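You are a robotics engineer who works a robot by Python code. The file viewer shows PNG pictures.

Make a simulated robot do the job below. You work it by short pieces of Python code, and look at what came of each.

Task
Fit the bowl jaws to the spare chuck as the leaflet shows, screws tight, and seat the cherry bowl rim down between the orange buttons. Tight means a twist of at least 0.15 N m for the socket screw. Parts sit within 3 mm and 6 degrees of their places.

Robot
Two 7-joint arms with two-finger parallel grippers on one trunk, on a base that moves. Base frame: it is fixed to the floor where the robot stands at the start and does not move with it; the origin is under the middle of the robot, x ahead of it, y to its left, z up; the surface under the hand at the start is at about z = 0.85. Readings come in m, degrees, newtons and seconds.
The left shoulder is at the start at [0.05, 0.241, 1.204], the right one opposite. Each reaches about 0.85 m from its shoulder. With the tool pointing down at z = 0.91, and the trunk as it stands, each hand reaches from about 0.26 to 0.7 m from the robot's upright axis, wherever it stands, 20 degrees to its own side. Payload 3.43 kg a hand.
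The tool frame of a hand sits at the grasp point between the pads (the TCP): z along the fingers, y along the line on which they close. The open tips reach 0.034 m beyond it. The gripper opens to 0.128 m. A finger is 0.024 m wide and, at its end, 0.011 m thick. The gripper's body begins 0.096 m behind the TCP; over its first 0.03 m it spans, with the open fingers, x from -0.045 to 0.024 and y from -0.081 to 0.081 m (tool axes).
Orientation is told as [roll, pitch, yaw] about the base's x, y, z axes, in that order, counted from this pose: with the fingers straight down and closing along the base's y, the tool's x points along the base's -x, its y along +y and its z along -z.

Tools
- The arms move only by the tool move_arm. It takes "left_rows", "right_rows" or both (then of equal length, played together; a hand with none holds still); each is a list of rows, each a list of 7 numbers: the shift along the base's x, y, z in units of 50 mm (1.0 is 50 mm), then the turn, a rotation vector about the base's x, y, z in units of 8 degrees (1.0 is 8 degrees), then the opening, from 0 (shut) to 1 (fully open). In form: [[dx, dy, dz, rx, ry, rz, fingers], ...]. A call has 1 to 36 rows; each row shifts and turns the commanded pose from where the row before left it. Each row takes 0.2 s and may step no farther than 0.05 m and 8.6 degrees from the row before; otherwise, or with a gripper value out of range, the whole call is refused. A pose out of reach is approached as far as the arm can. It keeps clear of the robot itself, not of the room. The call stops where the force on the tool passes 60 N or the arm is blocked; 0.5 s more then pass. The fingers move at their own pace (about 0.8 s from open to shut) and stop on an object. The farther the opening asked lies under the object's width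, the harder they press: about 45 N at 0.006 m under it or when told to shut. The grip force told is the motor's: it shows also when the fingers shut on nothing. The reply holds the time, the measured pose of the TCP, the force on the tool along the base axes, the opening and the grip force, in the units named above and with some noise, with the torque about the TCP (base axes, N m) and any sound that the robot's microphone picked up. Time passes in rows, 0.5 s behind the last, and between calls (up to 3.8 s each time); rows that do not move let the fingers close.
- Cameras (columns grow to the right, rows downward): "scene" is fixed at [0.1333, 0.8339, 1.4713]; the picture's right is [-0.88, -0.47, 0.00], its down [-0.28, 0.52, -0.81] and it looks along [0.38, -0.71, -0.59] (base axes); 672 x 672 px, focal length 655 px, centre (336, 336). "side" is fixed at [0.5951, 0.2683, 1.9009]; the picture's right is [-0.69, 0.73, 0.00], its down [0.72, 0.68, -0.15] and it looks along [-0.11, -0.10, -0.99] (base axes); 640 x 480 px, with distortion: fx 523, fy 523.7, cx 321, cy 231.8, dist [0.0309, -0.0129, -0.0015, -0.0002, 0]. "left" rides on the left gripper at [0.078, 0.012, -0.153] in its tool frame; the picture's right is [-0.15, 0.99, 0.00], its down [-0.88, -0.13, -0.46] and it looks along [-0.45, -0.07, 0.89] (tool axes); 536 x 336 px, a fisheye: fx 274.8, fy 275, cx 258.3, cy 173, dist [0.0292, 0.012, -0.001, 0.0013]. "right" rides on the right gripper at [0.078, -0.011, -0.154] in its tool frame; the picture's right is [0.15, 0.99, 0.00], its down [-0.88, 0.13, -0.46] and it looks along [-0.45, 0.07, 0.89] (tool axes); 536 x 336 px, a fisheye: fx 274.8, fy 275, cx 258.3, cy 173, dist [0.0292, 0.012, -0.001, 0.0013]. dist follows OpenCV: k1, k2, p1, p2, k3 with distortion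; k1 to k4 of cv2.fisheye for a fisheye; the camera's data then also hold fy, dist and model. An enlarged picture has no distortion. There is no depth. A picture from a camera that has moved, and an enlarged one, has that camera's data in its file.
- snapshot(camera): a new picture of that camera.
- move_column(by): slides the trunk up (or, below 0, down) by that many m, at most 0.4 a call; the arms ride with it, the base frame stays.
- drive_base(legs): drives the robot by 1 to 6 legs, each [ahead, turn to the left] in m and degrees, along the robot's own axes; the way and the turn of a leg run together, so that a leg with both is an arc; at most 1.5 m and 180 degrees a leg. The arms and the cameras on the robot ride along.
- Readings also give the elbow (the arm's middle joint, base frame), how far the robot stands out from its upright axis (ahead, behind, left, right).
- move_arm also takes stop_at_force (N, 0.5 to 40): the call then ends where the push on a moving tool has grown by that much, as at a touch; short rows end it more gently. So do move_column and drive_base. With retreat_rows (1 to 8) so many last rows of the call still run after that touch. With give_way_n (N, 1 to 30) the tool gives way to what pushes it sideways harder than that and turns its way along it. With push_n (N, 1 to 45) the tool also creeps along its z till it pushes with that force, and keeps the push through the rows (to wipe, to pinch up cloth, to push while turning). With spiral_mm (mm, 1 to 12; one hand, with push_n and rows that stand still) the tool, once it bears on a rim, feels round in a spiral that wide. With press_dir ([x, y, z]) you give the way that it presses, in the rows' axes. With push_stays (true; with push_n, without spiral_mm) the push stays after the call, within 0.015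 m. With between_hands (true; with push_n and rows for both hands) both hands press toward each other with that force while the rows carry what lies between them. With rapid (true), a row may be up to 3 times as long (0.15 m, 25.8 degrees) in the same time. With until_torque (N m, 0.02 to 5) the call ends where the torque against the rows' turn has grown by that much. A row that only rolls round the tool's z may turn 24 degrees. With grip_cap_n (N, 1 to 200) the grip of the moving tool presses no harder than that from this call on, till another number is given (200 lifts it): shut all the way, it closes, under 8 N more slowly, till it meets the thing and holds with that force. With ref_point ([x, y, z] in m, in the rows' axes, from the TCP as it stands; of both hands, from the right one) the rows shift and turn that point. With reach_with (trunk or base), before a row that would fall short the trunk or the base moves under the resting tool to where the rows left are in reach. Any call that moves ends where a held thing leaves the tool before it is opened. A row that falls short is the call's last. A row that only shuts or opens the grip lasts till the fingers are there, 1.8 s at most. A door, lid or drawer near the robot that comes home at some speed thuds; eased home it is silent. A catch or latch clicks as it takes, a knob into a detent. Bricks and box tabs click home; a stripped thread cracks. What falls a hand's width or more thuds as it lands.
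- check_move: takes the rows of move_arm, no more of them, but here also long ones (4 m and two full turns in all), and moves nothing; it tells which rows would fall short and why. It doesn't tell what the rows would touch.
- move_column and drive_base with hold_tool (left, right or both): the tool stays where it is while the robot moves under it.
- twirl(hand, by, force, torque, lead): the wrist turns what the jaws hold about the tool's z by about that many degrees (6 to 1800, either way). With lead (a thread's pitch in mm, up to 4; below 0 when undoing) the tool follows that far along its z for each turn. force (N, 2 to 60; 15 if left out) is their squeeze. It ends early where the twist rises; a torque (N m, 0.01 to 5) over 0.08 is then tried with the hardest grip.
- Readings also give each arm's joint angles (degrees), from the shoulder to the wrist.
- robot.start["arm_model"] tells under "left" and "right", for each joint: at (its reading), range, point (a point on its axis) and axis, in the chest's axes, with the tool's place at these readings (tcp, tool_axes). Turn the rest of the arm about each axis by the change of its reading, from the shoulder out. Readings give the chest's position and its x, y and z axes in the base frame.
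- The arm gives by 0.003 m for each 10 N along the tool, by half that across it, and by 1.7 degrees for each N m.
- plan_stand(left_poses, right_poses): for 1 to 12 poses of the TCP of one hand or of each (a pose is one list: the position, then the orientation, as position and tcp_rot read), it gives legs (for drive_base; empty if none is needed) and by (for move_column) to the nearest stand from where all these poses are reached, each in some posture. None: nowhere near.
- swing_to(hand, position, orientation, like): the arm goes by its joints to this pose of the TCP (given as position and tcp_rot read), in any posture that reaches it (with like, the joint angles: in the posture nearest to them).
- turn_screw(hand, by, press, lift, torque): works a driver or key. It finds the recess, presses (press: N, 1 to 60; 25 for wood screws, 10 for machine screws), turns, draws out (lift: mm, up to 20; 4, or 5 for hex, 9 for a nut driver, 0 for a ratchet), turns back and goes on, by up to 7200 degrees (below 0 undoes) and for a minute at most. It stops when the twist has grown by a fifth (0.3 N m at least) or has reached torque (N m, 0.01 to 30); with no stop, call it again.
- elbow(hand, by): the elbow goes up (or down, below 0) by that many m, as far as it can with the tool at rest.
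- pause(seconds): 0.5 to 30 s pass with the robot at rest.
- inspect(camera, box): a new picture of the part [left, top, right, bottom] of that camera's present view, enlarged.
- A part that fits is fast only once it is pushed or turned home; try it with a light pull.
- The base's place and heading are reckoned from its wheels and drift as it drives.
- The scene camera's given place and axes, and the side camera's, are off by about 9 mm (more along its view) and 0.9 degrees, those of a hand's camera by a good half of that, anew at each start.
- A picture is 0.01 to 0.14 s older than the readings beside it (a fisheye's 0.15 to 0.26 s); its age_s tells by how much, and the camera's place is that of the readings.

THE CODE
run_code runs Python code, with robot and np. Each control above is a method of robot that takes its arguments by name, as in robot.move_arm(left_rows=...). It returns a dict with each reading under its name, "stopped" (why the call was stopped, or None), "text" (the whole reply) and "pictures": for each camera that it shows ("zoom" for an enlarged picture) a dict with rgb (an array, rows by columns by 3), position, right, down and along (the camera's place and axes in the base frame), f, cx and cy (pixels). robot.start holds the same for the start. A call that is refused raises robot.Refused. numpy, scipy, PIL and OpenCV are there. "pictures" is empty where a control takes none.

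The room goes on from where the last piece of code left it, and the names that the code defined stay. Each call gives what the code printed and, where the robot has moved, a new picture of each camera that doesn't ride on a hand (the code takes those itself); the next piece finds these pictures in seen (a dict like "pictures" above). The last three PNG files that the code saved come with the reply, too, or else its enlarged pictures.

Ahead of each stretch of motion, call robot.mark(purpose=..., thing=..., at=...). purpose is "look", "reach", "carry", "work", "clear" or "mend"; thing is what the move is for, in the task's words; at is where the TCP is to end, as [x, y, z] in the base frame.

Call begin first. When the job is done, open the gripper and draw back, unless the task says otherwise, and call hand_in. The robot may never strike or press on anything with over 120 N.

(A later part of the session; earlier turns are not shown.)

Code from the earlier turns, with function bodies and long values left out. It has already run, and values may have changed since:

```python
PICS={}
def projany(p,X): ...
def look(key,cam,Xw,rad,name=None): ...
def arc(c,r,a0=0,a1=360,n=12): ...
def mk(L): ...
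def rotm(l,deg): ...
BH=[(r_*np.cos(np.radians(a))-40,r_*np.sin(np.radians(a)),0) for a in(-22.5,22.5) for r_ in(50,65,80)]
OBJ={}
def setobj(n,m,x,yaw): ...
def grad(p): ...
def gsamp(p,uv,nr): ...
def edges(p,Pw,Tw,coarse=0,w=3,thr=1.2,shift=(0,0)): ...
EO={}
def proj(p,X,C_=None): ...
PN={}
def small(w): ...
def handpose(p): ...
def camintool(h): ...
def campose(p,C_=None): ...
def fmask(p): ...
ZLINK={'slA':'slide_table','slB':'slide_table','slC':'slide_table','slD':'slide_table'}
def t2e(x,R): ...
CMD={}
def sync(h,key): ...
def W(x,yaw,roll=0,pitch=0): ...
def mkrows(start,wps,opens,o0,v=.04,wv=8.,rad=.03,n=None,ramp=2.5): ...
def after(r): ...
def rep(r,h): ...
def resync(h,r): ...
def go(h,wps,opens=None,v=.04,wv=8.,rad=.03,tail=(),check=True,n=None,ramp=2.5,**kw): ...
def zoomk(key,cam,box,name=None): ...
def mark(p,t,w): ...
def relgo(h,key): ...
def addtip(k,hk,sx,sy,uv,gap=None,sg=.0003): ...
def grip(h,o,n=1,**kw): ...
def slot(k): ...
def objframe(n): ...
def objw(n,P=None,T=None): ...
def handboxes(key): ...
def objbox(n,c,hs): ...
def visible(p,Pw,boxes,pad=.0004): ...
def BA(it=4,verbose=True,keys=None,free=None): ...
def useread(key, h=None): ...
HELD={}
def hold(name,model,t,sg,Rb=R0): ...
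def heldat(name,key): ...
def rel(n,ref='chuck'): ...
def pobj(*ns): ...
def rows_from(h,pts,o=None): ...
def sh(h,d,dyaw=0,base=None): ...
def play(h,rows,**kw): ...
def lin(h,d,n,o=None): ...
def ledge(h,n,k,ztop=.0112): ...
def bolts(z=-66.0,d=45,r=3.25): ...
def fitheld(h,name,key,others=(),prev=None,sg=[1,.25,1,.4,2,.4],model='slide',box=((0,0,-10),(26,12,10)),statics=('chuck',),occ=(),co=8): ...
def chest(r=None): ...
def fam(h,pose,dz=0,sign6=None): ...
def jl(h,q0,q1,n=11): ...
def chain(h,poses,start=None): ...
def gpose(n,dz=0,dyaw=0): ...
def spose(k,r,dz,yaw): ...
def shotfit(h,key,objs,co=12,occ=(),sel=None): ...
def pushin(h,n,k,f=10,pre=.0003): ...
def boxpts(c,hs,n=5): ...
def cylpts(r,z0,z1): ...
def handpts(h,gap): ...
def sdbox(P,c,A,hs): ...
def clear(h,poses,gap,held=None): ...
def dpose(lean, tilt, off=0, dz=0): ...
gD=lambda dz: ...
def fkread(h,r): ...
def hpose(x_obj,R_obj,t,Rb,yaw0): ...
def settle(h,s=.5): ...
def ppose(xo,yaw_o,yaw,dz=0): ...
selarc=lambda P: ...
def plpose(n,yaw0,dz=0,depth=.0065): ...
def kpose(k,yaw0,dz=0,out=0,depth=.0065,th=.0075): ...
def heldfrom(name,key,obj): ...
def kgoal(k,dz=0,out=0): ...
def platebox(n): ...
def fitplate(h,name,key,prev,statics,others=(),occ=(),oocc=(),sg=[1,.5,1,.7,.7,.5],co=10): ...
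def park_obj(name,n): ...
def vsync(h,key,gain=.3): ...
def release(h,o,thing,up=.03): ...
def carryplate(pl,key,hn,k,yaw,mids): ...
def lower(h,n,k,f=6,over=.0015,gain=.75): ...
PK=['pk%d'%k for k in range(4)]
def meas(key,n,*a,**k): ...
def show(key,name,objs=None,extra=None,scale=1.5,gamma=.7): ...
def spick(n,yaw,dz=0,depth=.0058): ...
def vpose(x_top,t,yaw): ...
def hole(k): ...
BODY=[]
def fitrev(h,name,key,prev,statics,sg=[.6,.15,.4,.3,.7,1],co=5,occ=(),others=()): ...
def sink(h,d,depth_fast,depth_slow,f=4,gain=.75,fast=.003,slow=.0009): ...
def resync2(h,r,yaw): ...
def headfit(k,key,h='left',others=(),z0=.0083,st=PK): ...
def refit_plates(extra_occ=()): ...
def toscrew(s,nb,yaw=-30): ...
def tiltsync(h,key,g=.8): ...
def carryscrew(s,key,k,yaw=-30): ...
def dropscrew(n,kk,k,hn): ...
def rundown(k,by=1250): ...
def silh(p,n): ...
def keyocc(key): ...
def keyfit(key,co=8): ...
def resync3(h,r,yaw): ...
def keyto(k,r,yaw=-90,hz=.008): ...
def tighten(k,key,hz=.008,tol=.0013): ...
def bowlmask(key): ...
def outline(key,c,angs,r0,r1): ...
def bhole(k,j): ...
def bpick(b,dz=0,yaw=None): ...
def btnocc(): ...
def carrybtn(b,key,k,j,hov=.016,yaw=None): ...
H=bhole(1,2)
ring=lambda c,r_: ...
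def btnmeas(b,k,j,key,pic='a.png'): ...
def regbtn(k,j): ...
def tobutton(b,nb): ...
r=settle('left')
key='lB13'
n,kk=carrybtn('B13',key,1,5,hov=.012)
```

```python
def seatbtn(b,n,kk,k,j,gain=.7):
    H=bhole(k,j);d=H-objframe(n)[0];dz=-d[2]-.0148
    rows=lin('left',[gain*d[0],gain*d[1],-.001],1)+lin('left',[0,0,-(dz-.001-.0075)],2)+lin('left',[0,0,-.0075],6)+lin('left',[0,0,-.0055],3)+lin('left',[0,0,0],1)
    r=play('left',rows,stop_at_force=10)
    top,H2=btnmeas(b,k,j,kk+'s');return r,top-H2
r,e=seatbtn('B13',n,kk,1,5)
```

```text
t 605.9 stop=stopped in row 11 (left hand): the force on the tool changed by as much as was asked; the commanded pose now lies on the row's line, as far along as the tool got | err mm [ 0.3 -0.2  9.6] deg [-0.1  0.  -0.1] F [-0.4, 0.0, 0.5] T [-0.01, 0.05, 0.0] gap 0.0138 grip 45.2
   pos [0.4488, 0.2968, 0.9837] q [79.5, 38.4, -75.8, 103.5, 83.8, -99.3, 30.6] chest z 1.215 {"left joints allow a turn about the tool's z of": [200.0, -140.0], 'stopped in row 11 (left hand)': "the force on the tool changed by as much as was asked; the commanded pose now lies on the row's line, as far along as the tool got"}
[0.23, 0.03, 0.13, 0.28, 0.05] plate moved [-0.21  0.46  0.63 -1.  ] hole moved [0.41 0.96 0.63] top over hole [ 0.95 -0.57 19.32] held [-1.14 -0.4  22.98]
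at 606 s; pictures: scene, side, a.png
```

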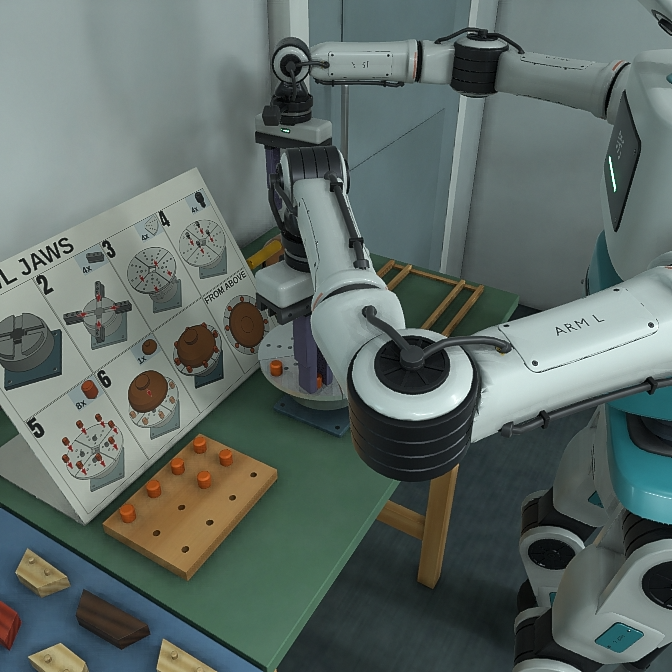

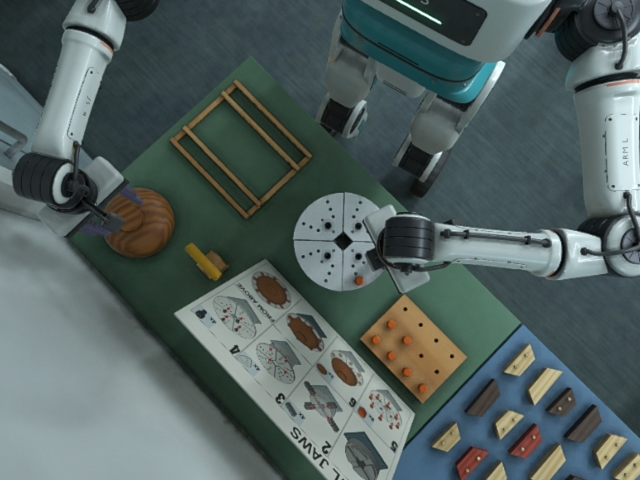

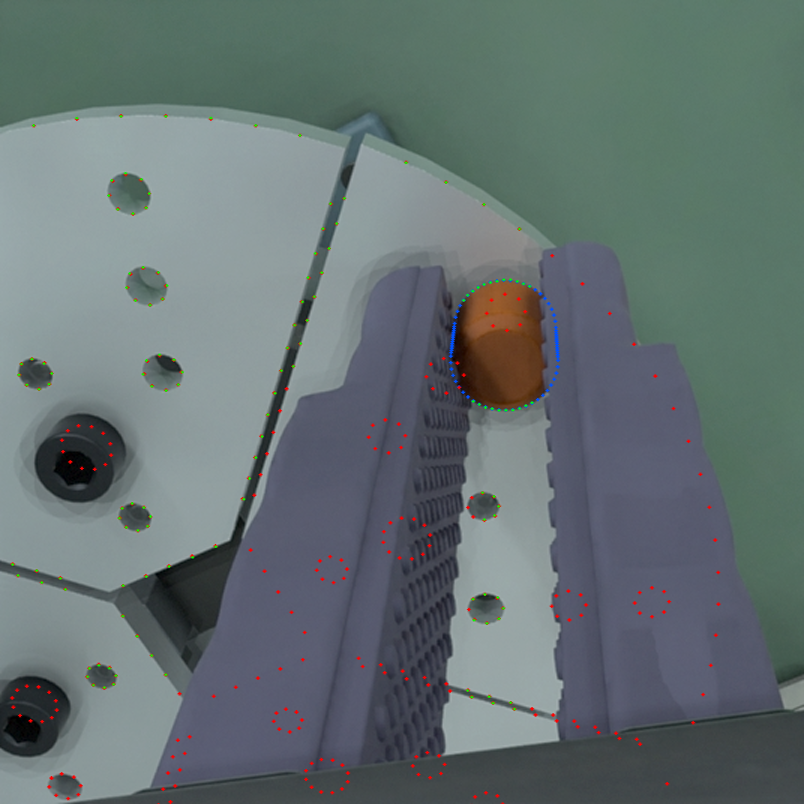

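```python
r=settle('left')
top,H2=btnmeas('B13',1,5,kk+'t')
H=bhole(1,5)
look('s_b2','scene',H+[0,0,.005],.017)
show('s_b2','b.png',objs=['tmp_'+kk+'t','hB13'+kk+'t@'+kk+'t'],extra=ring(top+[0,0,-.0208],.0028))
```

```text
t 606.4 stop=None | err mm [ 0.  -0.1  0. ] deg [-0.1  0.  -0.1] F [-0.4, -0.3, 0.2] T [0.01, 0.06, -0.03] gap 0.0137 grip 45.5
   pos [0.4488, 0.2967, 0.9837] q [79.5, 38.4, -75.8, 103.6, 83.8, -99.3, 30.6] chest z 1.2151 {'left_mean force': [-0.39, -0.1, 0.59], 'right_mean force': [0.12, 0.1, 0.02]}
[0.23, 0.0, 0.23, 0.45, 0.05] plate moved [-0.19  0.42  0.52 -1.11] hole moved [0.5  0.97 0.52] top over hole [ 0.91 -0.66 19.32] held [-1.2  -0.26 23.1 ]
at 606 s; pictures: scene, side, a.png, b.png
```

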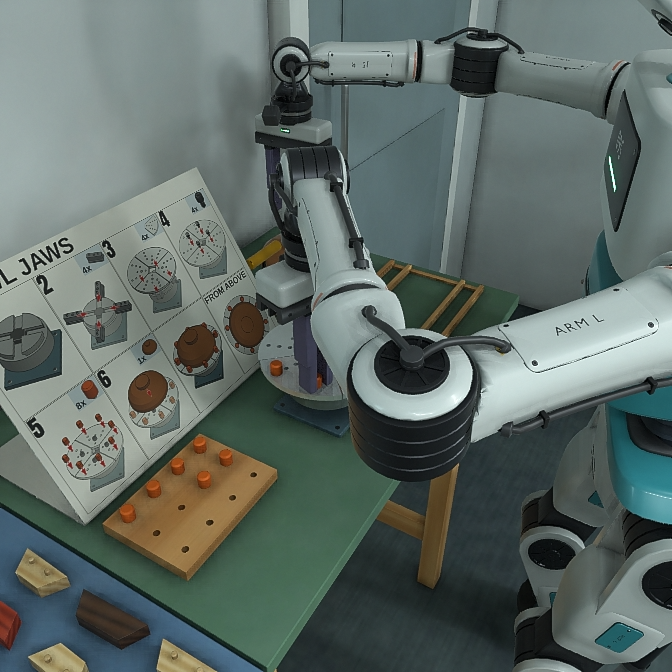

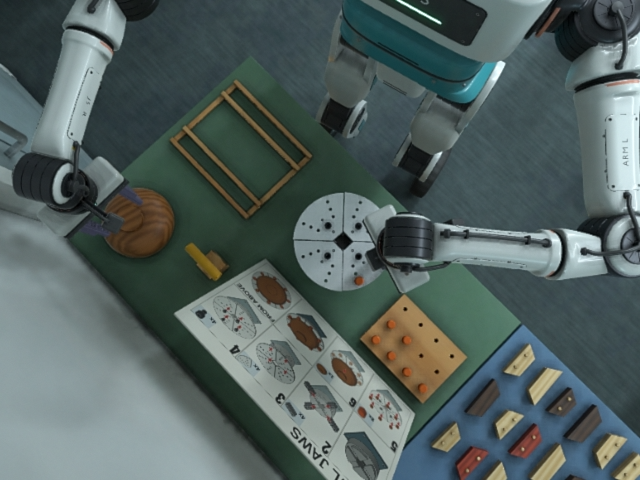

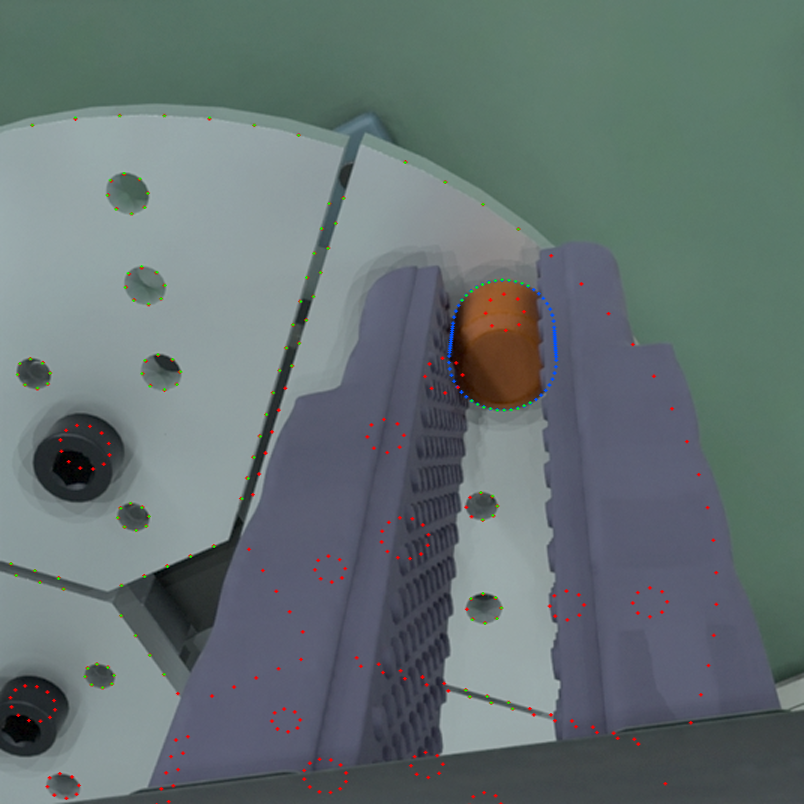

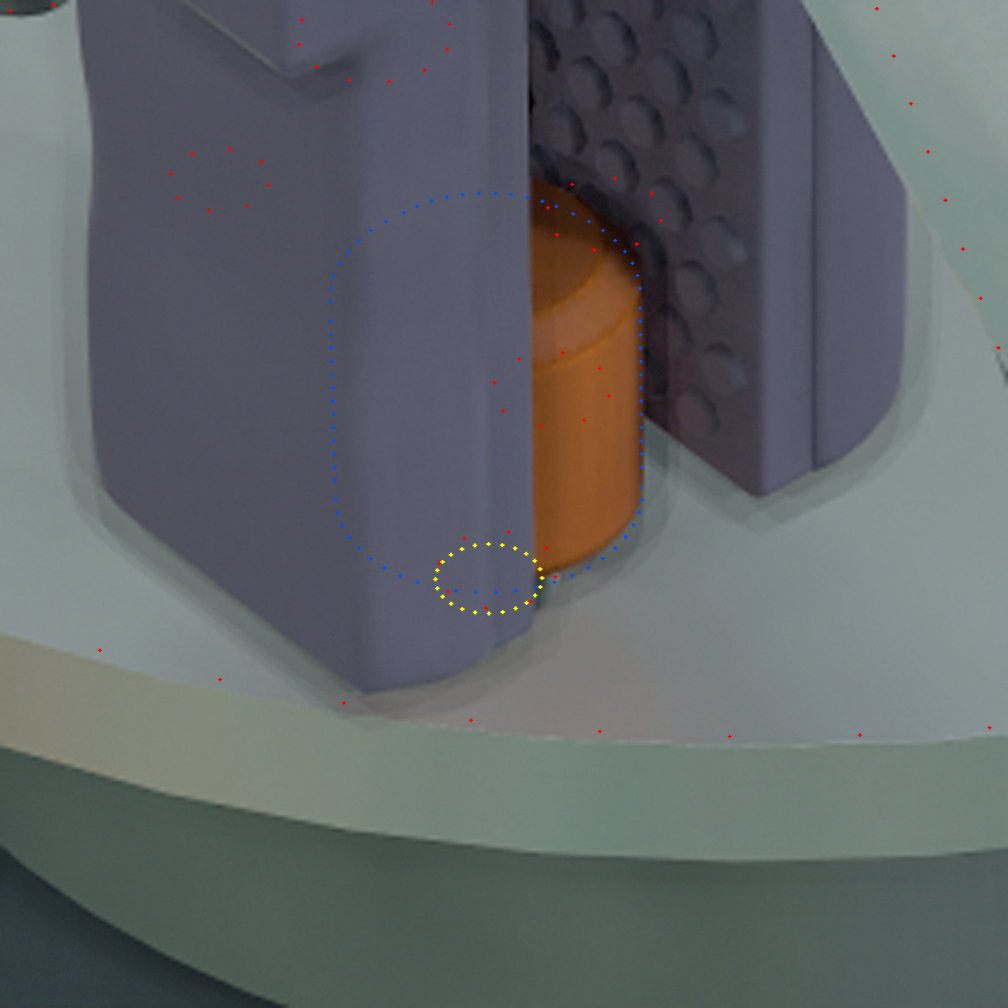

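```python
def btnmeas2(b,k,j,key,skey=None,tz=None,pic='a.png',new=True):
    H=bhole(k,j)
    if new:look(key,'left',H*.7+slot(0)[0]*.3+[0,0,.005],.065)
    tm='tmp_'+key;old=OBJ['pk%d'%k][1].copy();OBJ[tm]=['plate',old.copy()];ZLINK[tm]='pk'
    useread(key);hn='h'+b+key+'2';t=HELD['h'+b][1][:3].copy()
    if tz is not None:t[2]=tz
    hold(hn,'button',t,[.8,.15,.3,.3,.7,1]);n3=heldat(hn,key);ks=[key]+([skey] if skey else [])
    for it in range(4):
        B=[objbox(n3,(0,0,-10),(8.5,8.5,11))]+BODY+btnocc()
        o=[meas(key,n3,4 if it==0 else 0)]+[meas(key,s if s!='pk%d'%k else tm,5 if it==0 else 0,3,occ=B) for s in PK]
        if skey:o+=[meas(skey,n3,12 if it==0 else 0,4,occ=handboxes(key)),meas(skey,tm,8 if it==0 else 0,4,occ=handboxes(key)+B)]
        st=BA(3,False,keys=ks,free=[HELD[hn][1],PN[PICS[key]['shot']],OBJ[tm][1]])
    x,R=objframe(tm);H2=x+R@(np.array(BH[j])*1e-3)
    print([float(round(v,2)) for v in st.values()],'plate moved',((OBJ[tm][1]-old)*[1e3,1e3,1e3,57.3]).round(2),'hole moved',((H2-H)*1e3).round(2),'top over hole',((objframe(n3)[0]-H2)*1e3).round(2),'held',(HELD[hn][1][:3]*1e3).round(2))
    show(key,pic)
    if skey:show(skey,'b.png',extra=ring(objframe(n3)[0]+[0,0,-.0208],.0028))
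    for e in [e for e in EO if e[0] in ks]:del EO[e]
    del ZLINK[tm]
    return objframe(n3)[0],H2
look('s_b2b','scene',H+[0,0,.005],.03)
top,H2=btnmeas2('B13',1,5,kk+'u','s_b2b');relgo('left',kk+'u')
```

```text
[0.12, 0.36, 0.34, 0.28, 0.23, 0.09, 0.62] plate moved [-0.02  0.52 -0.17 -1.  ] hole moved [ 0.61  1.02 -0.17] top over hole [ 0.36 -0.29 21.23] held [-0.89 -0.27 22.58]
vision hand - CMD (mm,deg) [ 0.62 -0.13  0.27] [-0.05  0.17 -0.08]
at 606 s; pictures: a.png, b.png
```

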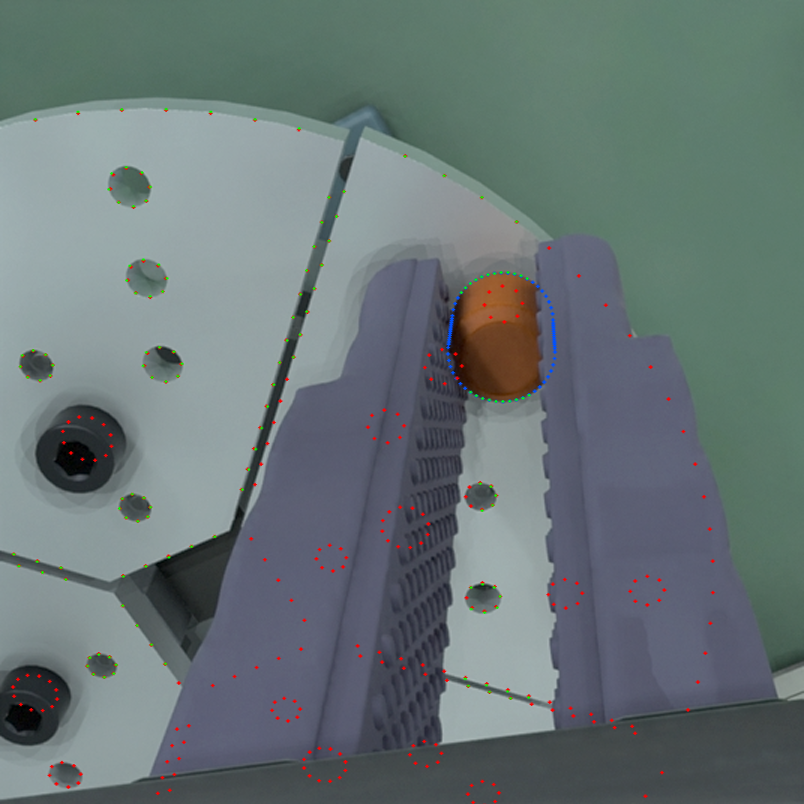

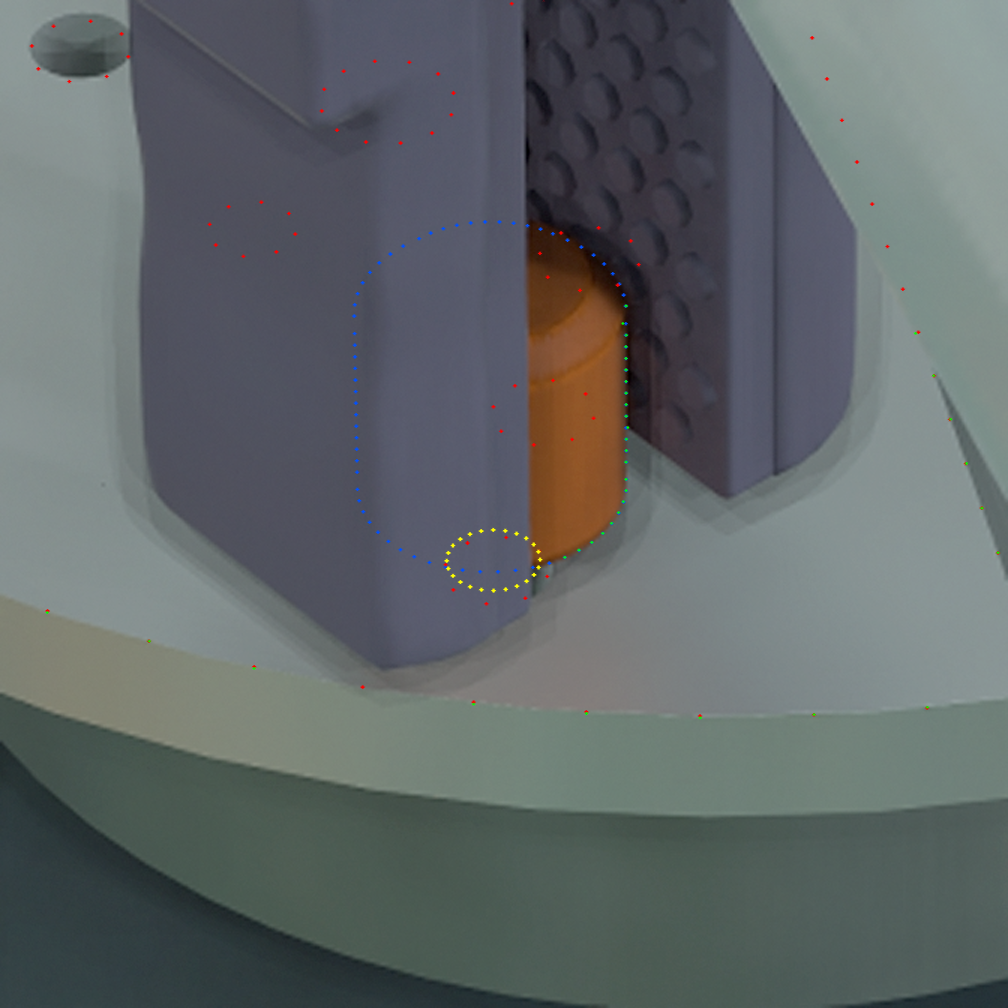

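```python
mark('work','orange button',sh('left',[0,0,-.0064]))
r=robot.move_arm(left_rows=[[0,0,0,0,0,0,0.]]*2,push_n=12,spiral_mm=1.5);after(r)
print([l for l in r['text'].split('\n') if not l.startswith('right')])
look('s_b2c','scene',H+[0,0,.005],.03)
top,H2=btnmeas2('B13',1,5,kk+'v','s_b2c',tz=.0226)
```

```text
['t: 623.7', 'left_position: [0.4489, 0.2973, 0.9788]', 'left_tcp_rot: [-0.1, -0.7, -19.4]', 'left_ft_force: [0.7, -2.0, 6.7]', 'left_mean force: [-0.61, 0.25, 7.65]', 'left_torque: [-0.13, -0.07, -0.04]', 'left_finger_gap: 0.0143', 'left_grasp_force: 45.2', 'left_joint angles: [77.0, 38.6, -73.9, 104.3, 81.7, -99.6, 30.9]', 'left_elbow: [0.2423, 0.5147, 1.1621]', "left joints allow a turn about the tool's z of: [200.0, -140.0]", 'the left tool went since the first touch: [-0.0004, -0.0001, -0.0001]', 'trunk travel left (down, up): [-0.386, 0.015]', 'robot x, y, heading: [0.0488, 0.0362, 13.2]', 'stands out: [0.696, 0.28, 0.486, 0.421]', 'chest position: [0.0483, 0.0351, 1.2148]', 'chest axes: [[0.9731, 0.2305, 0.0006], [-0.2305, 0.9731, 0.0005], [-0.0005, -0.0006, 1.0]]']
[0.28, 0.81, 0.64, 1.02, 0.25, 0.93] plate moved [-0.38  1.   -0.04 -0.92] hole moved [ 0.19  1.45 -0.04] top over hole [ 0.15 -0.07 15.08] held [-0.97 -0.13 22.31]
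at 624 s; pictures: scene, side, a.png, b.png
```

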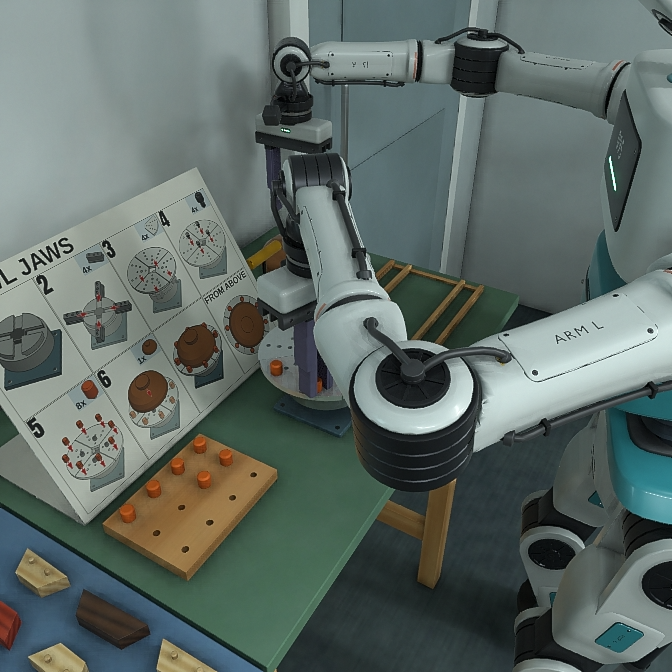

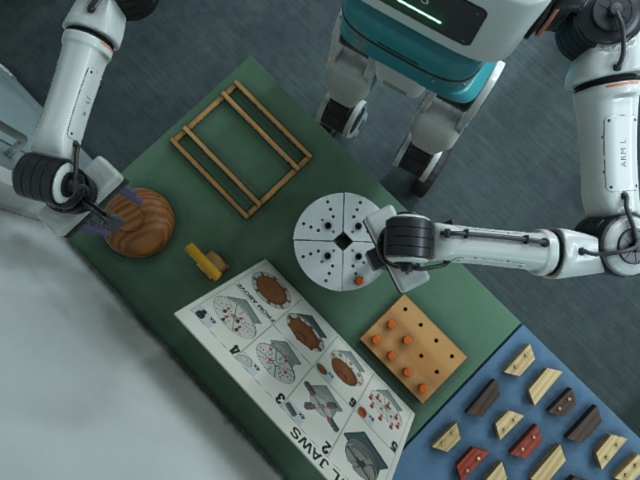

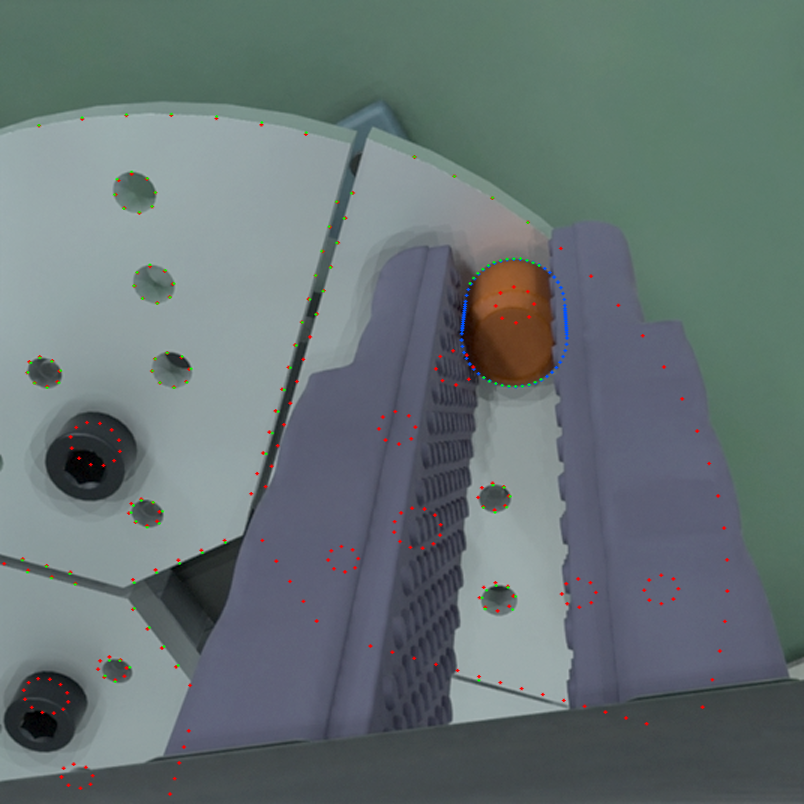

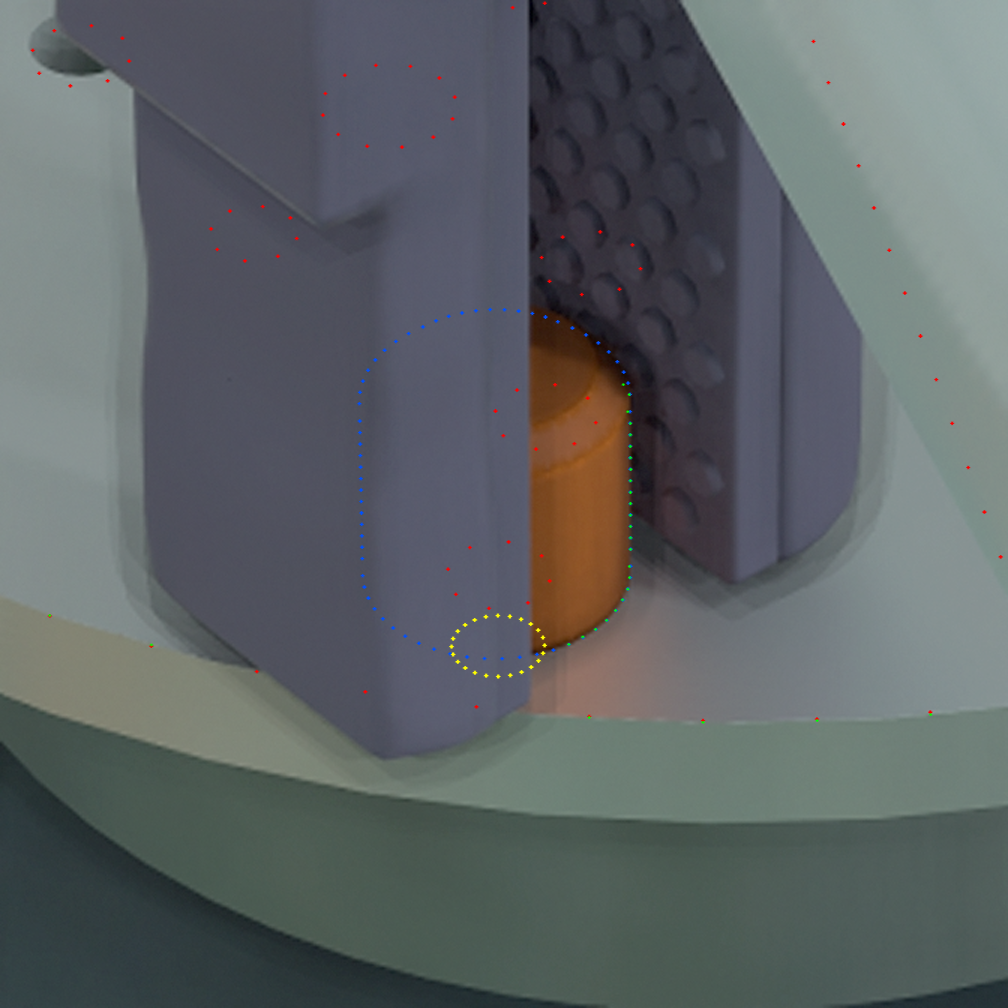

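```python
resync3('left',r,-20);CMD['left'][2]-=.0037
def tobutton(b,unload=0.):
    g=bpick(b);mark('clear','orange button',sh('left',[0,0,.04]))
    rows=(lin('left',[0,0,unload],1) if unload else [])+[[0,0,0,0,0,0,.19]]
    r=play('left',rows);resync3('left',r,-20)
    w1=sh('left',[0,0,.04]);w2=bpick(b,.105);w2[1]-=.015
    mark('reach','orange button',g)
    r=go('left',[w1,w2,bpick(b,.03),g],[.2,.22,.22,.22],v=.035,wv=8.4,rad=[.015,.04,.015])
    return r
def atbutton(b,nb,last):
    r=settle('left');regbtn(*last);kp=refit_plates();regbtn(*last)
    key='l'+b;look(key,'left',OBJ[b][1][:3]+[.0,-.005,0],.055);shotfit('left',key,[b]+nb,co=14);relgo('left',key);show(key,'a.png');return key
r=tobutton('B12',.0042)
key=atbutton('B12',['B11','B22','B21'],(1,5))
```

```text
t 624.5 stop=None | err mm [-1.2  0.9 -2.1] deg [ 0.   0.5 -0.3] F [-0.3, 0.0, -0.5] T [-0.01, 0.01, 0.03] gap 0.0243 grip 0.1
   pos [0.4477, 0.2982, 0.9772] q [77.0, 38.8, -73.8, 104.2, 82.1, -100.0, 30.3] chest z 1.2148 {"left joints allow a turn about the tool's z of": [200.0, -140.0]}
t 627.0 stop=None | err mm [ 0.2  0.7 -0.8] deg [0.2 0.2 0. ] F [-0.6, 0.0, 0.0] T [0.0, 0.0, -0.02] gap 0.0286 grip 0.1
   pos [0.524, 0.4393, 0.9023] q [73.5, 39.6, -76.9, 73.0, 77.1, -88.8, -0.8] chest z 1.2183 {"left joints allow a turn about the tool's z of": [170.0, -170.0]}
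t 627.5 stop=None | err mm [ 0.2  0.8 -0.4] deg [0.2 0.1 0. ] F [-0.4, -0.4, 0.6] T [0.01, 0.01, 0.0] gap 0.0286 grip 0.0
   pos [0.524, 0.4394, 0.9027] q [73.6, 39.7, -76.8, 73.1, 77.1, -88.8, -0.8] chest z 1.2182 {'left_mean force': [0.43, 0.11, -0.24], 'right_mean force': [0.05, 0.13, 0.32]}
[(117, 117), (101, 101), (117, 117), (117, 117)] [0.23, 0.22, 0.24, 0.24]
[[39.82, -0.17, -1.07], [-0.13, 40.54, 88.65], [-40.16, -0.1, 178.46], [-0.11, -40.51, -91.52]]
[(76, 76), 0, (38, 38), (35, 35)] {'B12': 0.27, 'B22': 0.51, 'B21': 0.28}
B12 in tool [ 0.66 -0.13 24.03] yaw 21.09
B11 in tool [-12.29 -40.11  23.85] yaw 17.7
B22 in tool [-39.37  12.84  23.97] yaw 18.4
B21 in tool [-52.26 -27.15  23.83] yaw 14.28
vision hand - CMD (mm,deg) [ 0.67 -0.19  0.53] [ 0.21  0.09 -0.04]
at 627 s; pictures: scene, side, a.png
```

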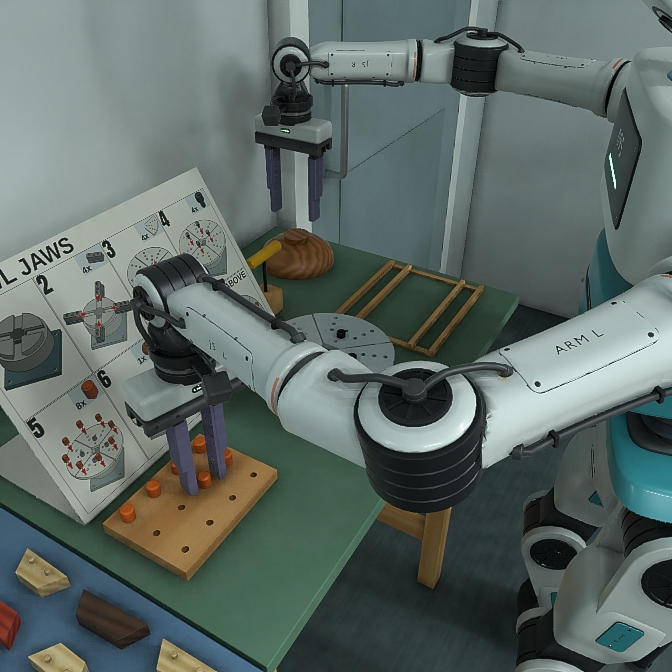

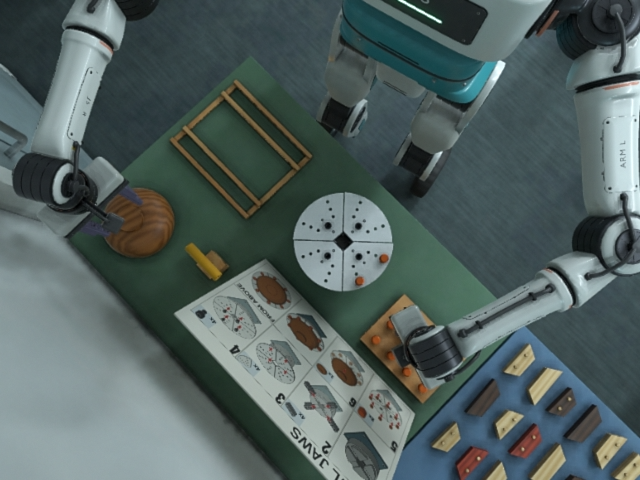

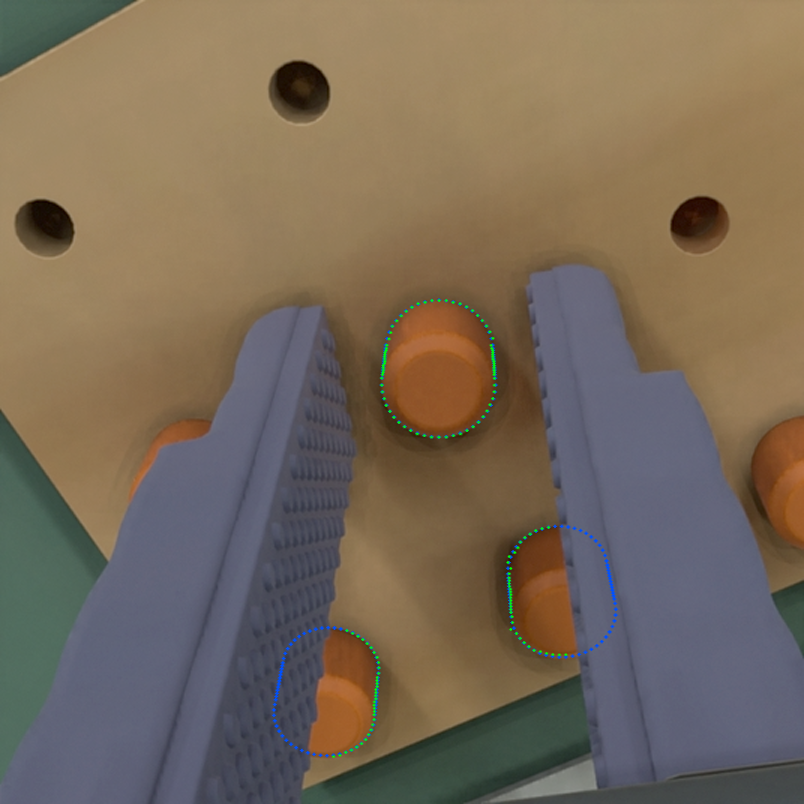

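```python
n,kk=carrybtn('B12',key,2,2,hov=.0125)
def stage2(b,n,kk,k,j,g=.4):
    H=bhole(k,j);d=H-objframe(n)[0];dz=-d[2]-.0148-.0087
    r=play('left',lin('left',[g*d[0],g*d[1],-dz/2],1)+lin('left',[0,0,-dz/2],1)+lin('left',[0,0,0],3))
    k2=kk+'m';look(k2,'left',H*.7+slot(0)[0]*.3+[0,0,.008],.065)
    n2=fitrev('left','h'+b,k2,'h'+b,PK,occ=btnocc(),sg=[.6,.15,.2,.3,.7,1]);print('d was',(d*1e3).round(2),'now top over hole',((objframe(n2)[0]-H)*1e3).round(2));show(k2,'b.png');return n2,k2
n2,k2=stage2('B12',n,kk,2,2)
```

```text
vision hand - CMD (mm,deg) [ 0.67 -0.19  0.53] [ 0.04  0.02 -0.04]
t 628.2 stop=None | err mm [ 0.1  1.  -0.4] deg [0. 0. 0.] F [0.3, 0.4, 0.2] T [-0.01, -0.01, -0.03] gap 0.0139 grip 44.8
   pos [0.5241, 0.4395, 0.9028] q [73.6, 39.7, -76.8, 73.1, 77.1, -88.8, -0.8] chest z 1.2182 {'left_mean force': [0.04, -0.2, -0.2], 'right_mean force': [-0.08, 0.04, -0.36], "left joints allow a turn about the tool's z of": [170.0, -170.0]}
t 631.0 stop=None | err mm [-0.4  0.1  0.2] deg [-0.1  0.3  0.1] F [-0.4, 0.0, 0.1] T [0.04, -0.03, -0.03] gap 0.0139 grip 45.1
   pos [0.4053, 0.2545, 0.9919] q [80.7, 36.8, -76.9, 113.8, 86.4, -99.9, 43.0] chest z 1.2158 {"left joints allow a turn about the tool's z of": [210.0, -130.0]}
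t 631.5 stop=None | err mm [-0.3  0.2  0.4] deg [-0.1  0.2  0. ] F [0.6, -0.3, 0.0] T [0.01, -0.05, -0.03] gap 0.0139 grip 45.5
   pos [0.4054, 0.2546, 0.9921] q [80.7, 36.9, -76.9, 113.8, 86.5, -100.0, 42.9] chest z 1.2158 {'left_mean force': [-0.43, -0.32, 0.0], 'right_mean force': [0.19, -0.23, -0.08]}
[(23, 23), 0, (32, 33), (46, 47), (9, 9)] {'hB12@lb22': 0.07, 'pk1': 0.25, 'pk2': 0.25, 'pk3': 0.07}
held [ 0.79 -0.45 24.03  0.1  -0.16  0.  ]
vision hand - CMD (mm,deg) [-0.09 -0.91 -0.5 ] [-0.06  0.29 -0.07]
top over hole [-0.3977 -0.9756 26.805 ]
t 632.5 stop=None | err mm [ 0.6 -0.2  0.3] deg [-0.1  0.4  0. ] F [0.3, -0.1, 0.3] T [-0.01, 0.01, 0.02] gap 0.014 grip 45.1
   pos [0.4064, 0.2546, 0.9887] q [80.5, 37.0, -77.0, 113.7, 86.1, -99.7, 42.6] chest z 1.2158 {'left_mean force': [-0.19, 0.2, -0.29], 'right_mean force': [-0.01, 0.01, 0.22], "left joints allow a turn about the tool's z of": [210.0, -130.0]}
[(23, 23), 0, (28, 28), (45, 47), (7, 8)] {'hB12@lb22m': 0.04, 'pk1': 0.25, 'pk2': 0.27, 'pk3': 0.23}
held [ 0.85 -0.36 24.08 -0.07 -0.41 -0.  ]
vision hand - CMD (mm,deg) [ 0.51 -0.01  0.48] [-0.09  0.33 -0.07]
d was [  0.4    0.98 -26.8 ] now top over hole [ 0.32  0.4  24.44]
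at 633 s; pictures: scene, side, a.png, b.png
```

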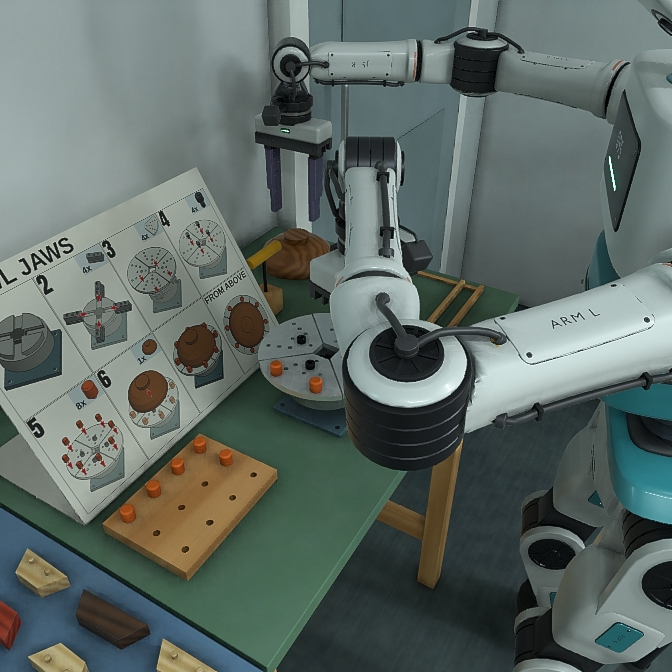

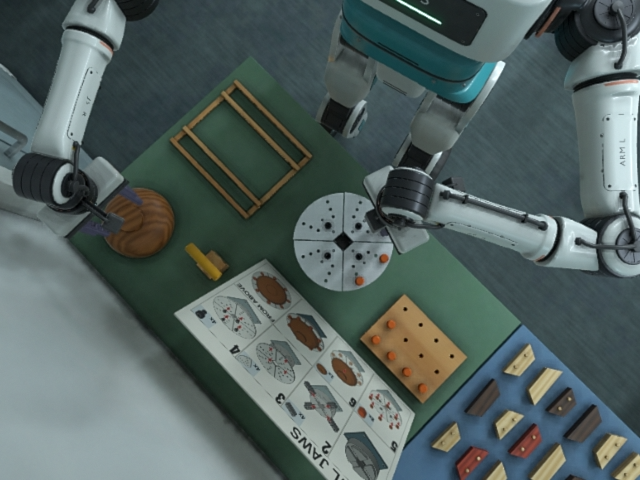

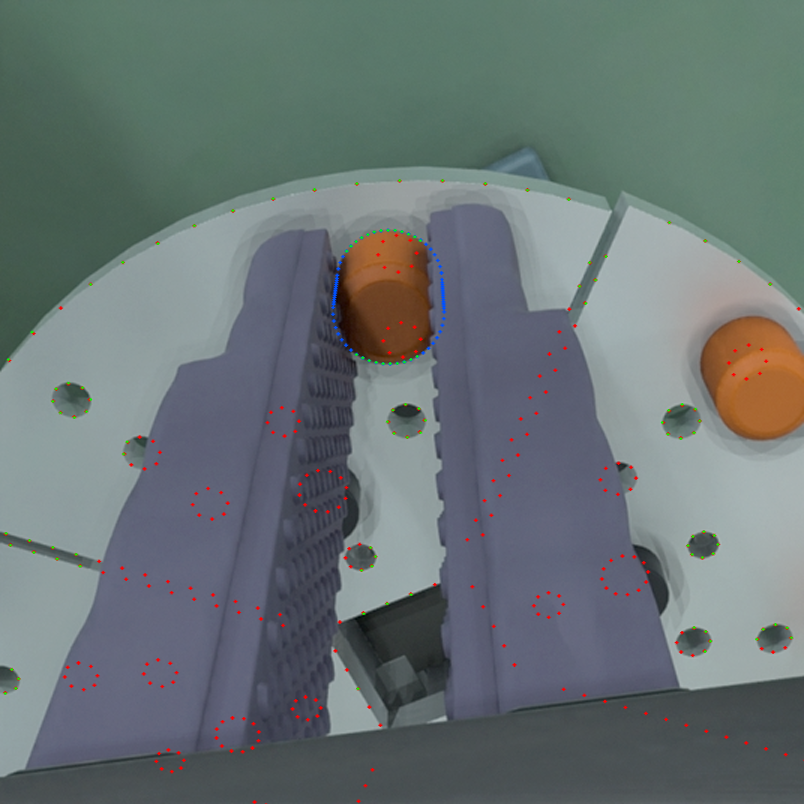

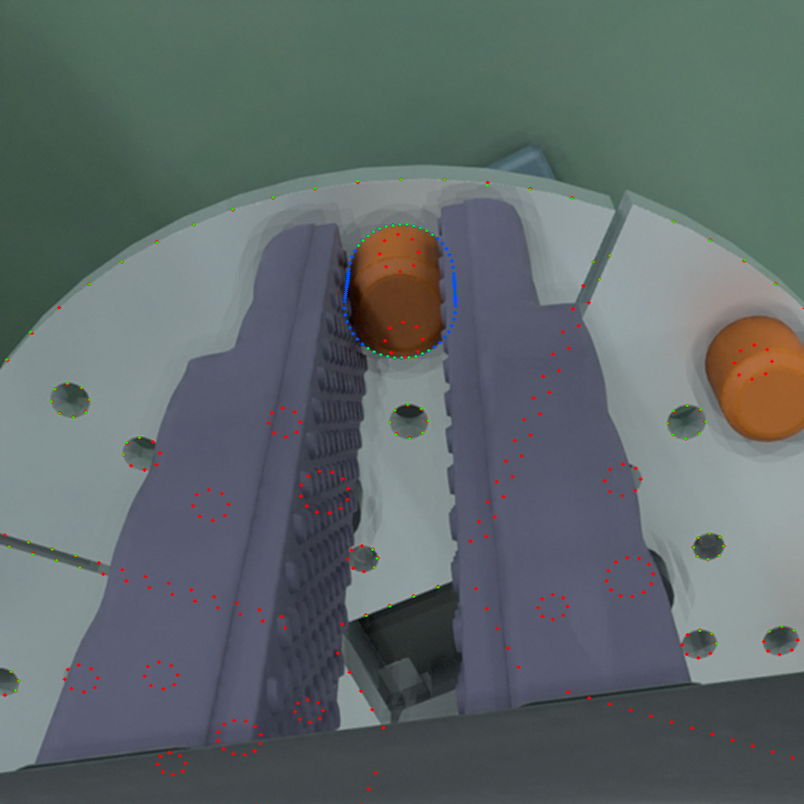

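```python
def seatbtn(b,n,kk,k,j,gain=.8):
    H=bhole(k,j);d=H-objframe(n)[0];dz=-d[2]-.0148
    rows=lin('left',[gain*d[0],gain*d[1],-.001],1)+lin('left',[0,0,-(dz-.001)],6)+lin('left',[0,0,-.0035],2)+lin('left',[0,0,0],2)
    r=play('left',rows,stop_at_force=6)
    top,H2=btnmeas2(b,k,j,kk+'s');return r,top-H2
r,e=seatbtn('B12',n2,k2,2,2)
```

```text
t 635.0 stop=stopped in row 10 (left hand): the force on the tool changed by as much as was asked; the commanded pose now lies on the row's line, as far along as the tool got | err mm [1.9 0.7 4.9] deg [-0.1  0.3  0. ] F [0.0, 0.2, 1.2] T [0.04, -0.02, -0.01] gap 0.014 grip 45.2
   pos [0.4075, 0.2552, 0.9801] q [79.4, 37.1, -77.6, 113.7, 84.8, -98.9, 42.5] chest z 1.2157 {"left joints allow a turn about the tool's z of": [210.0, -130.0], 'stopped in row 10 (left hand)': "the force on the tool changed by as much as was asked; the commanded pose now lies on the row's line, as far along as the tool got"}
[0.1, 0.23, 0.31, 0.12] plate moved [ 0.05 -0.05  0.02  0.01] hole moved [ 0.04 -0.05  0.02] top over hole [ 0.38  0.09 15.09] held [ 0.73 -0.34 24.06]
at 635 s; pictures: scene, side, a.png
```

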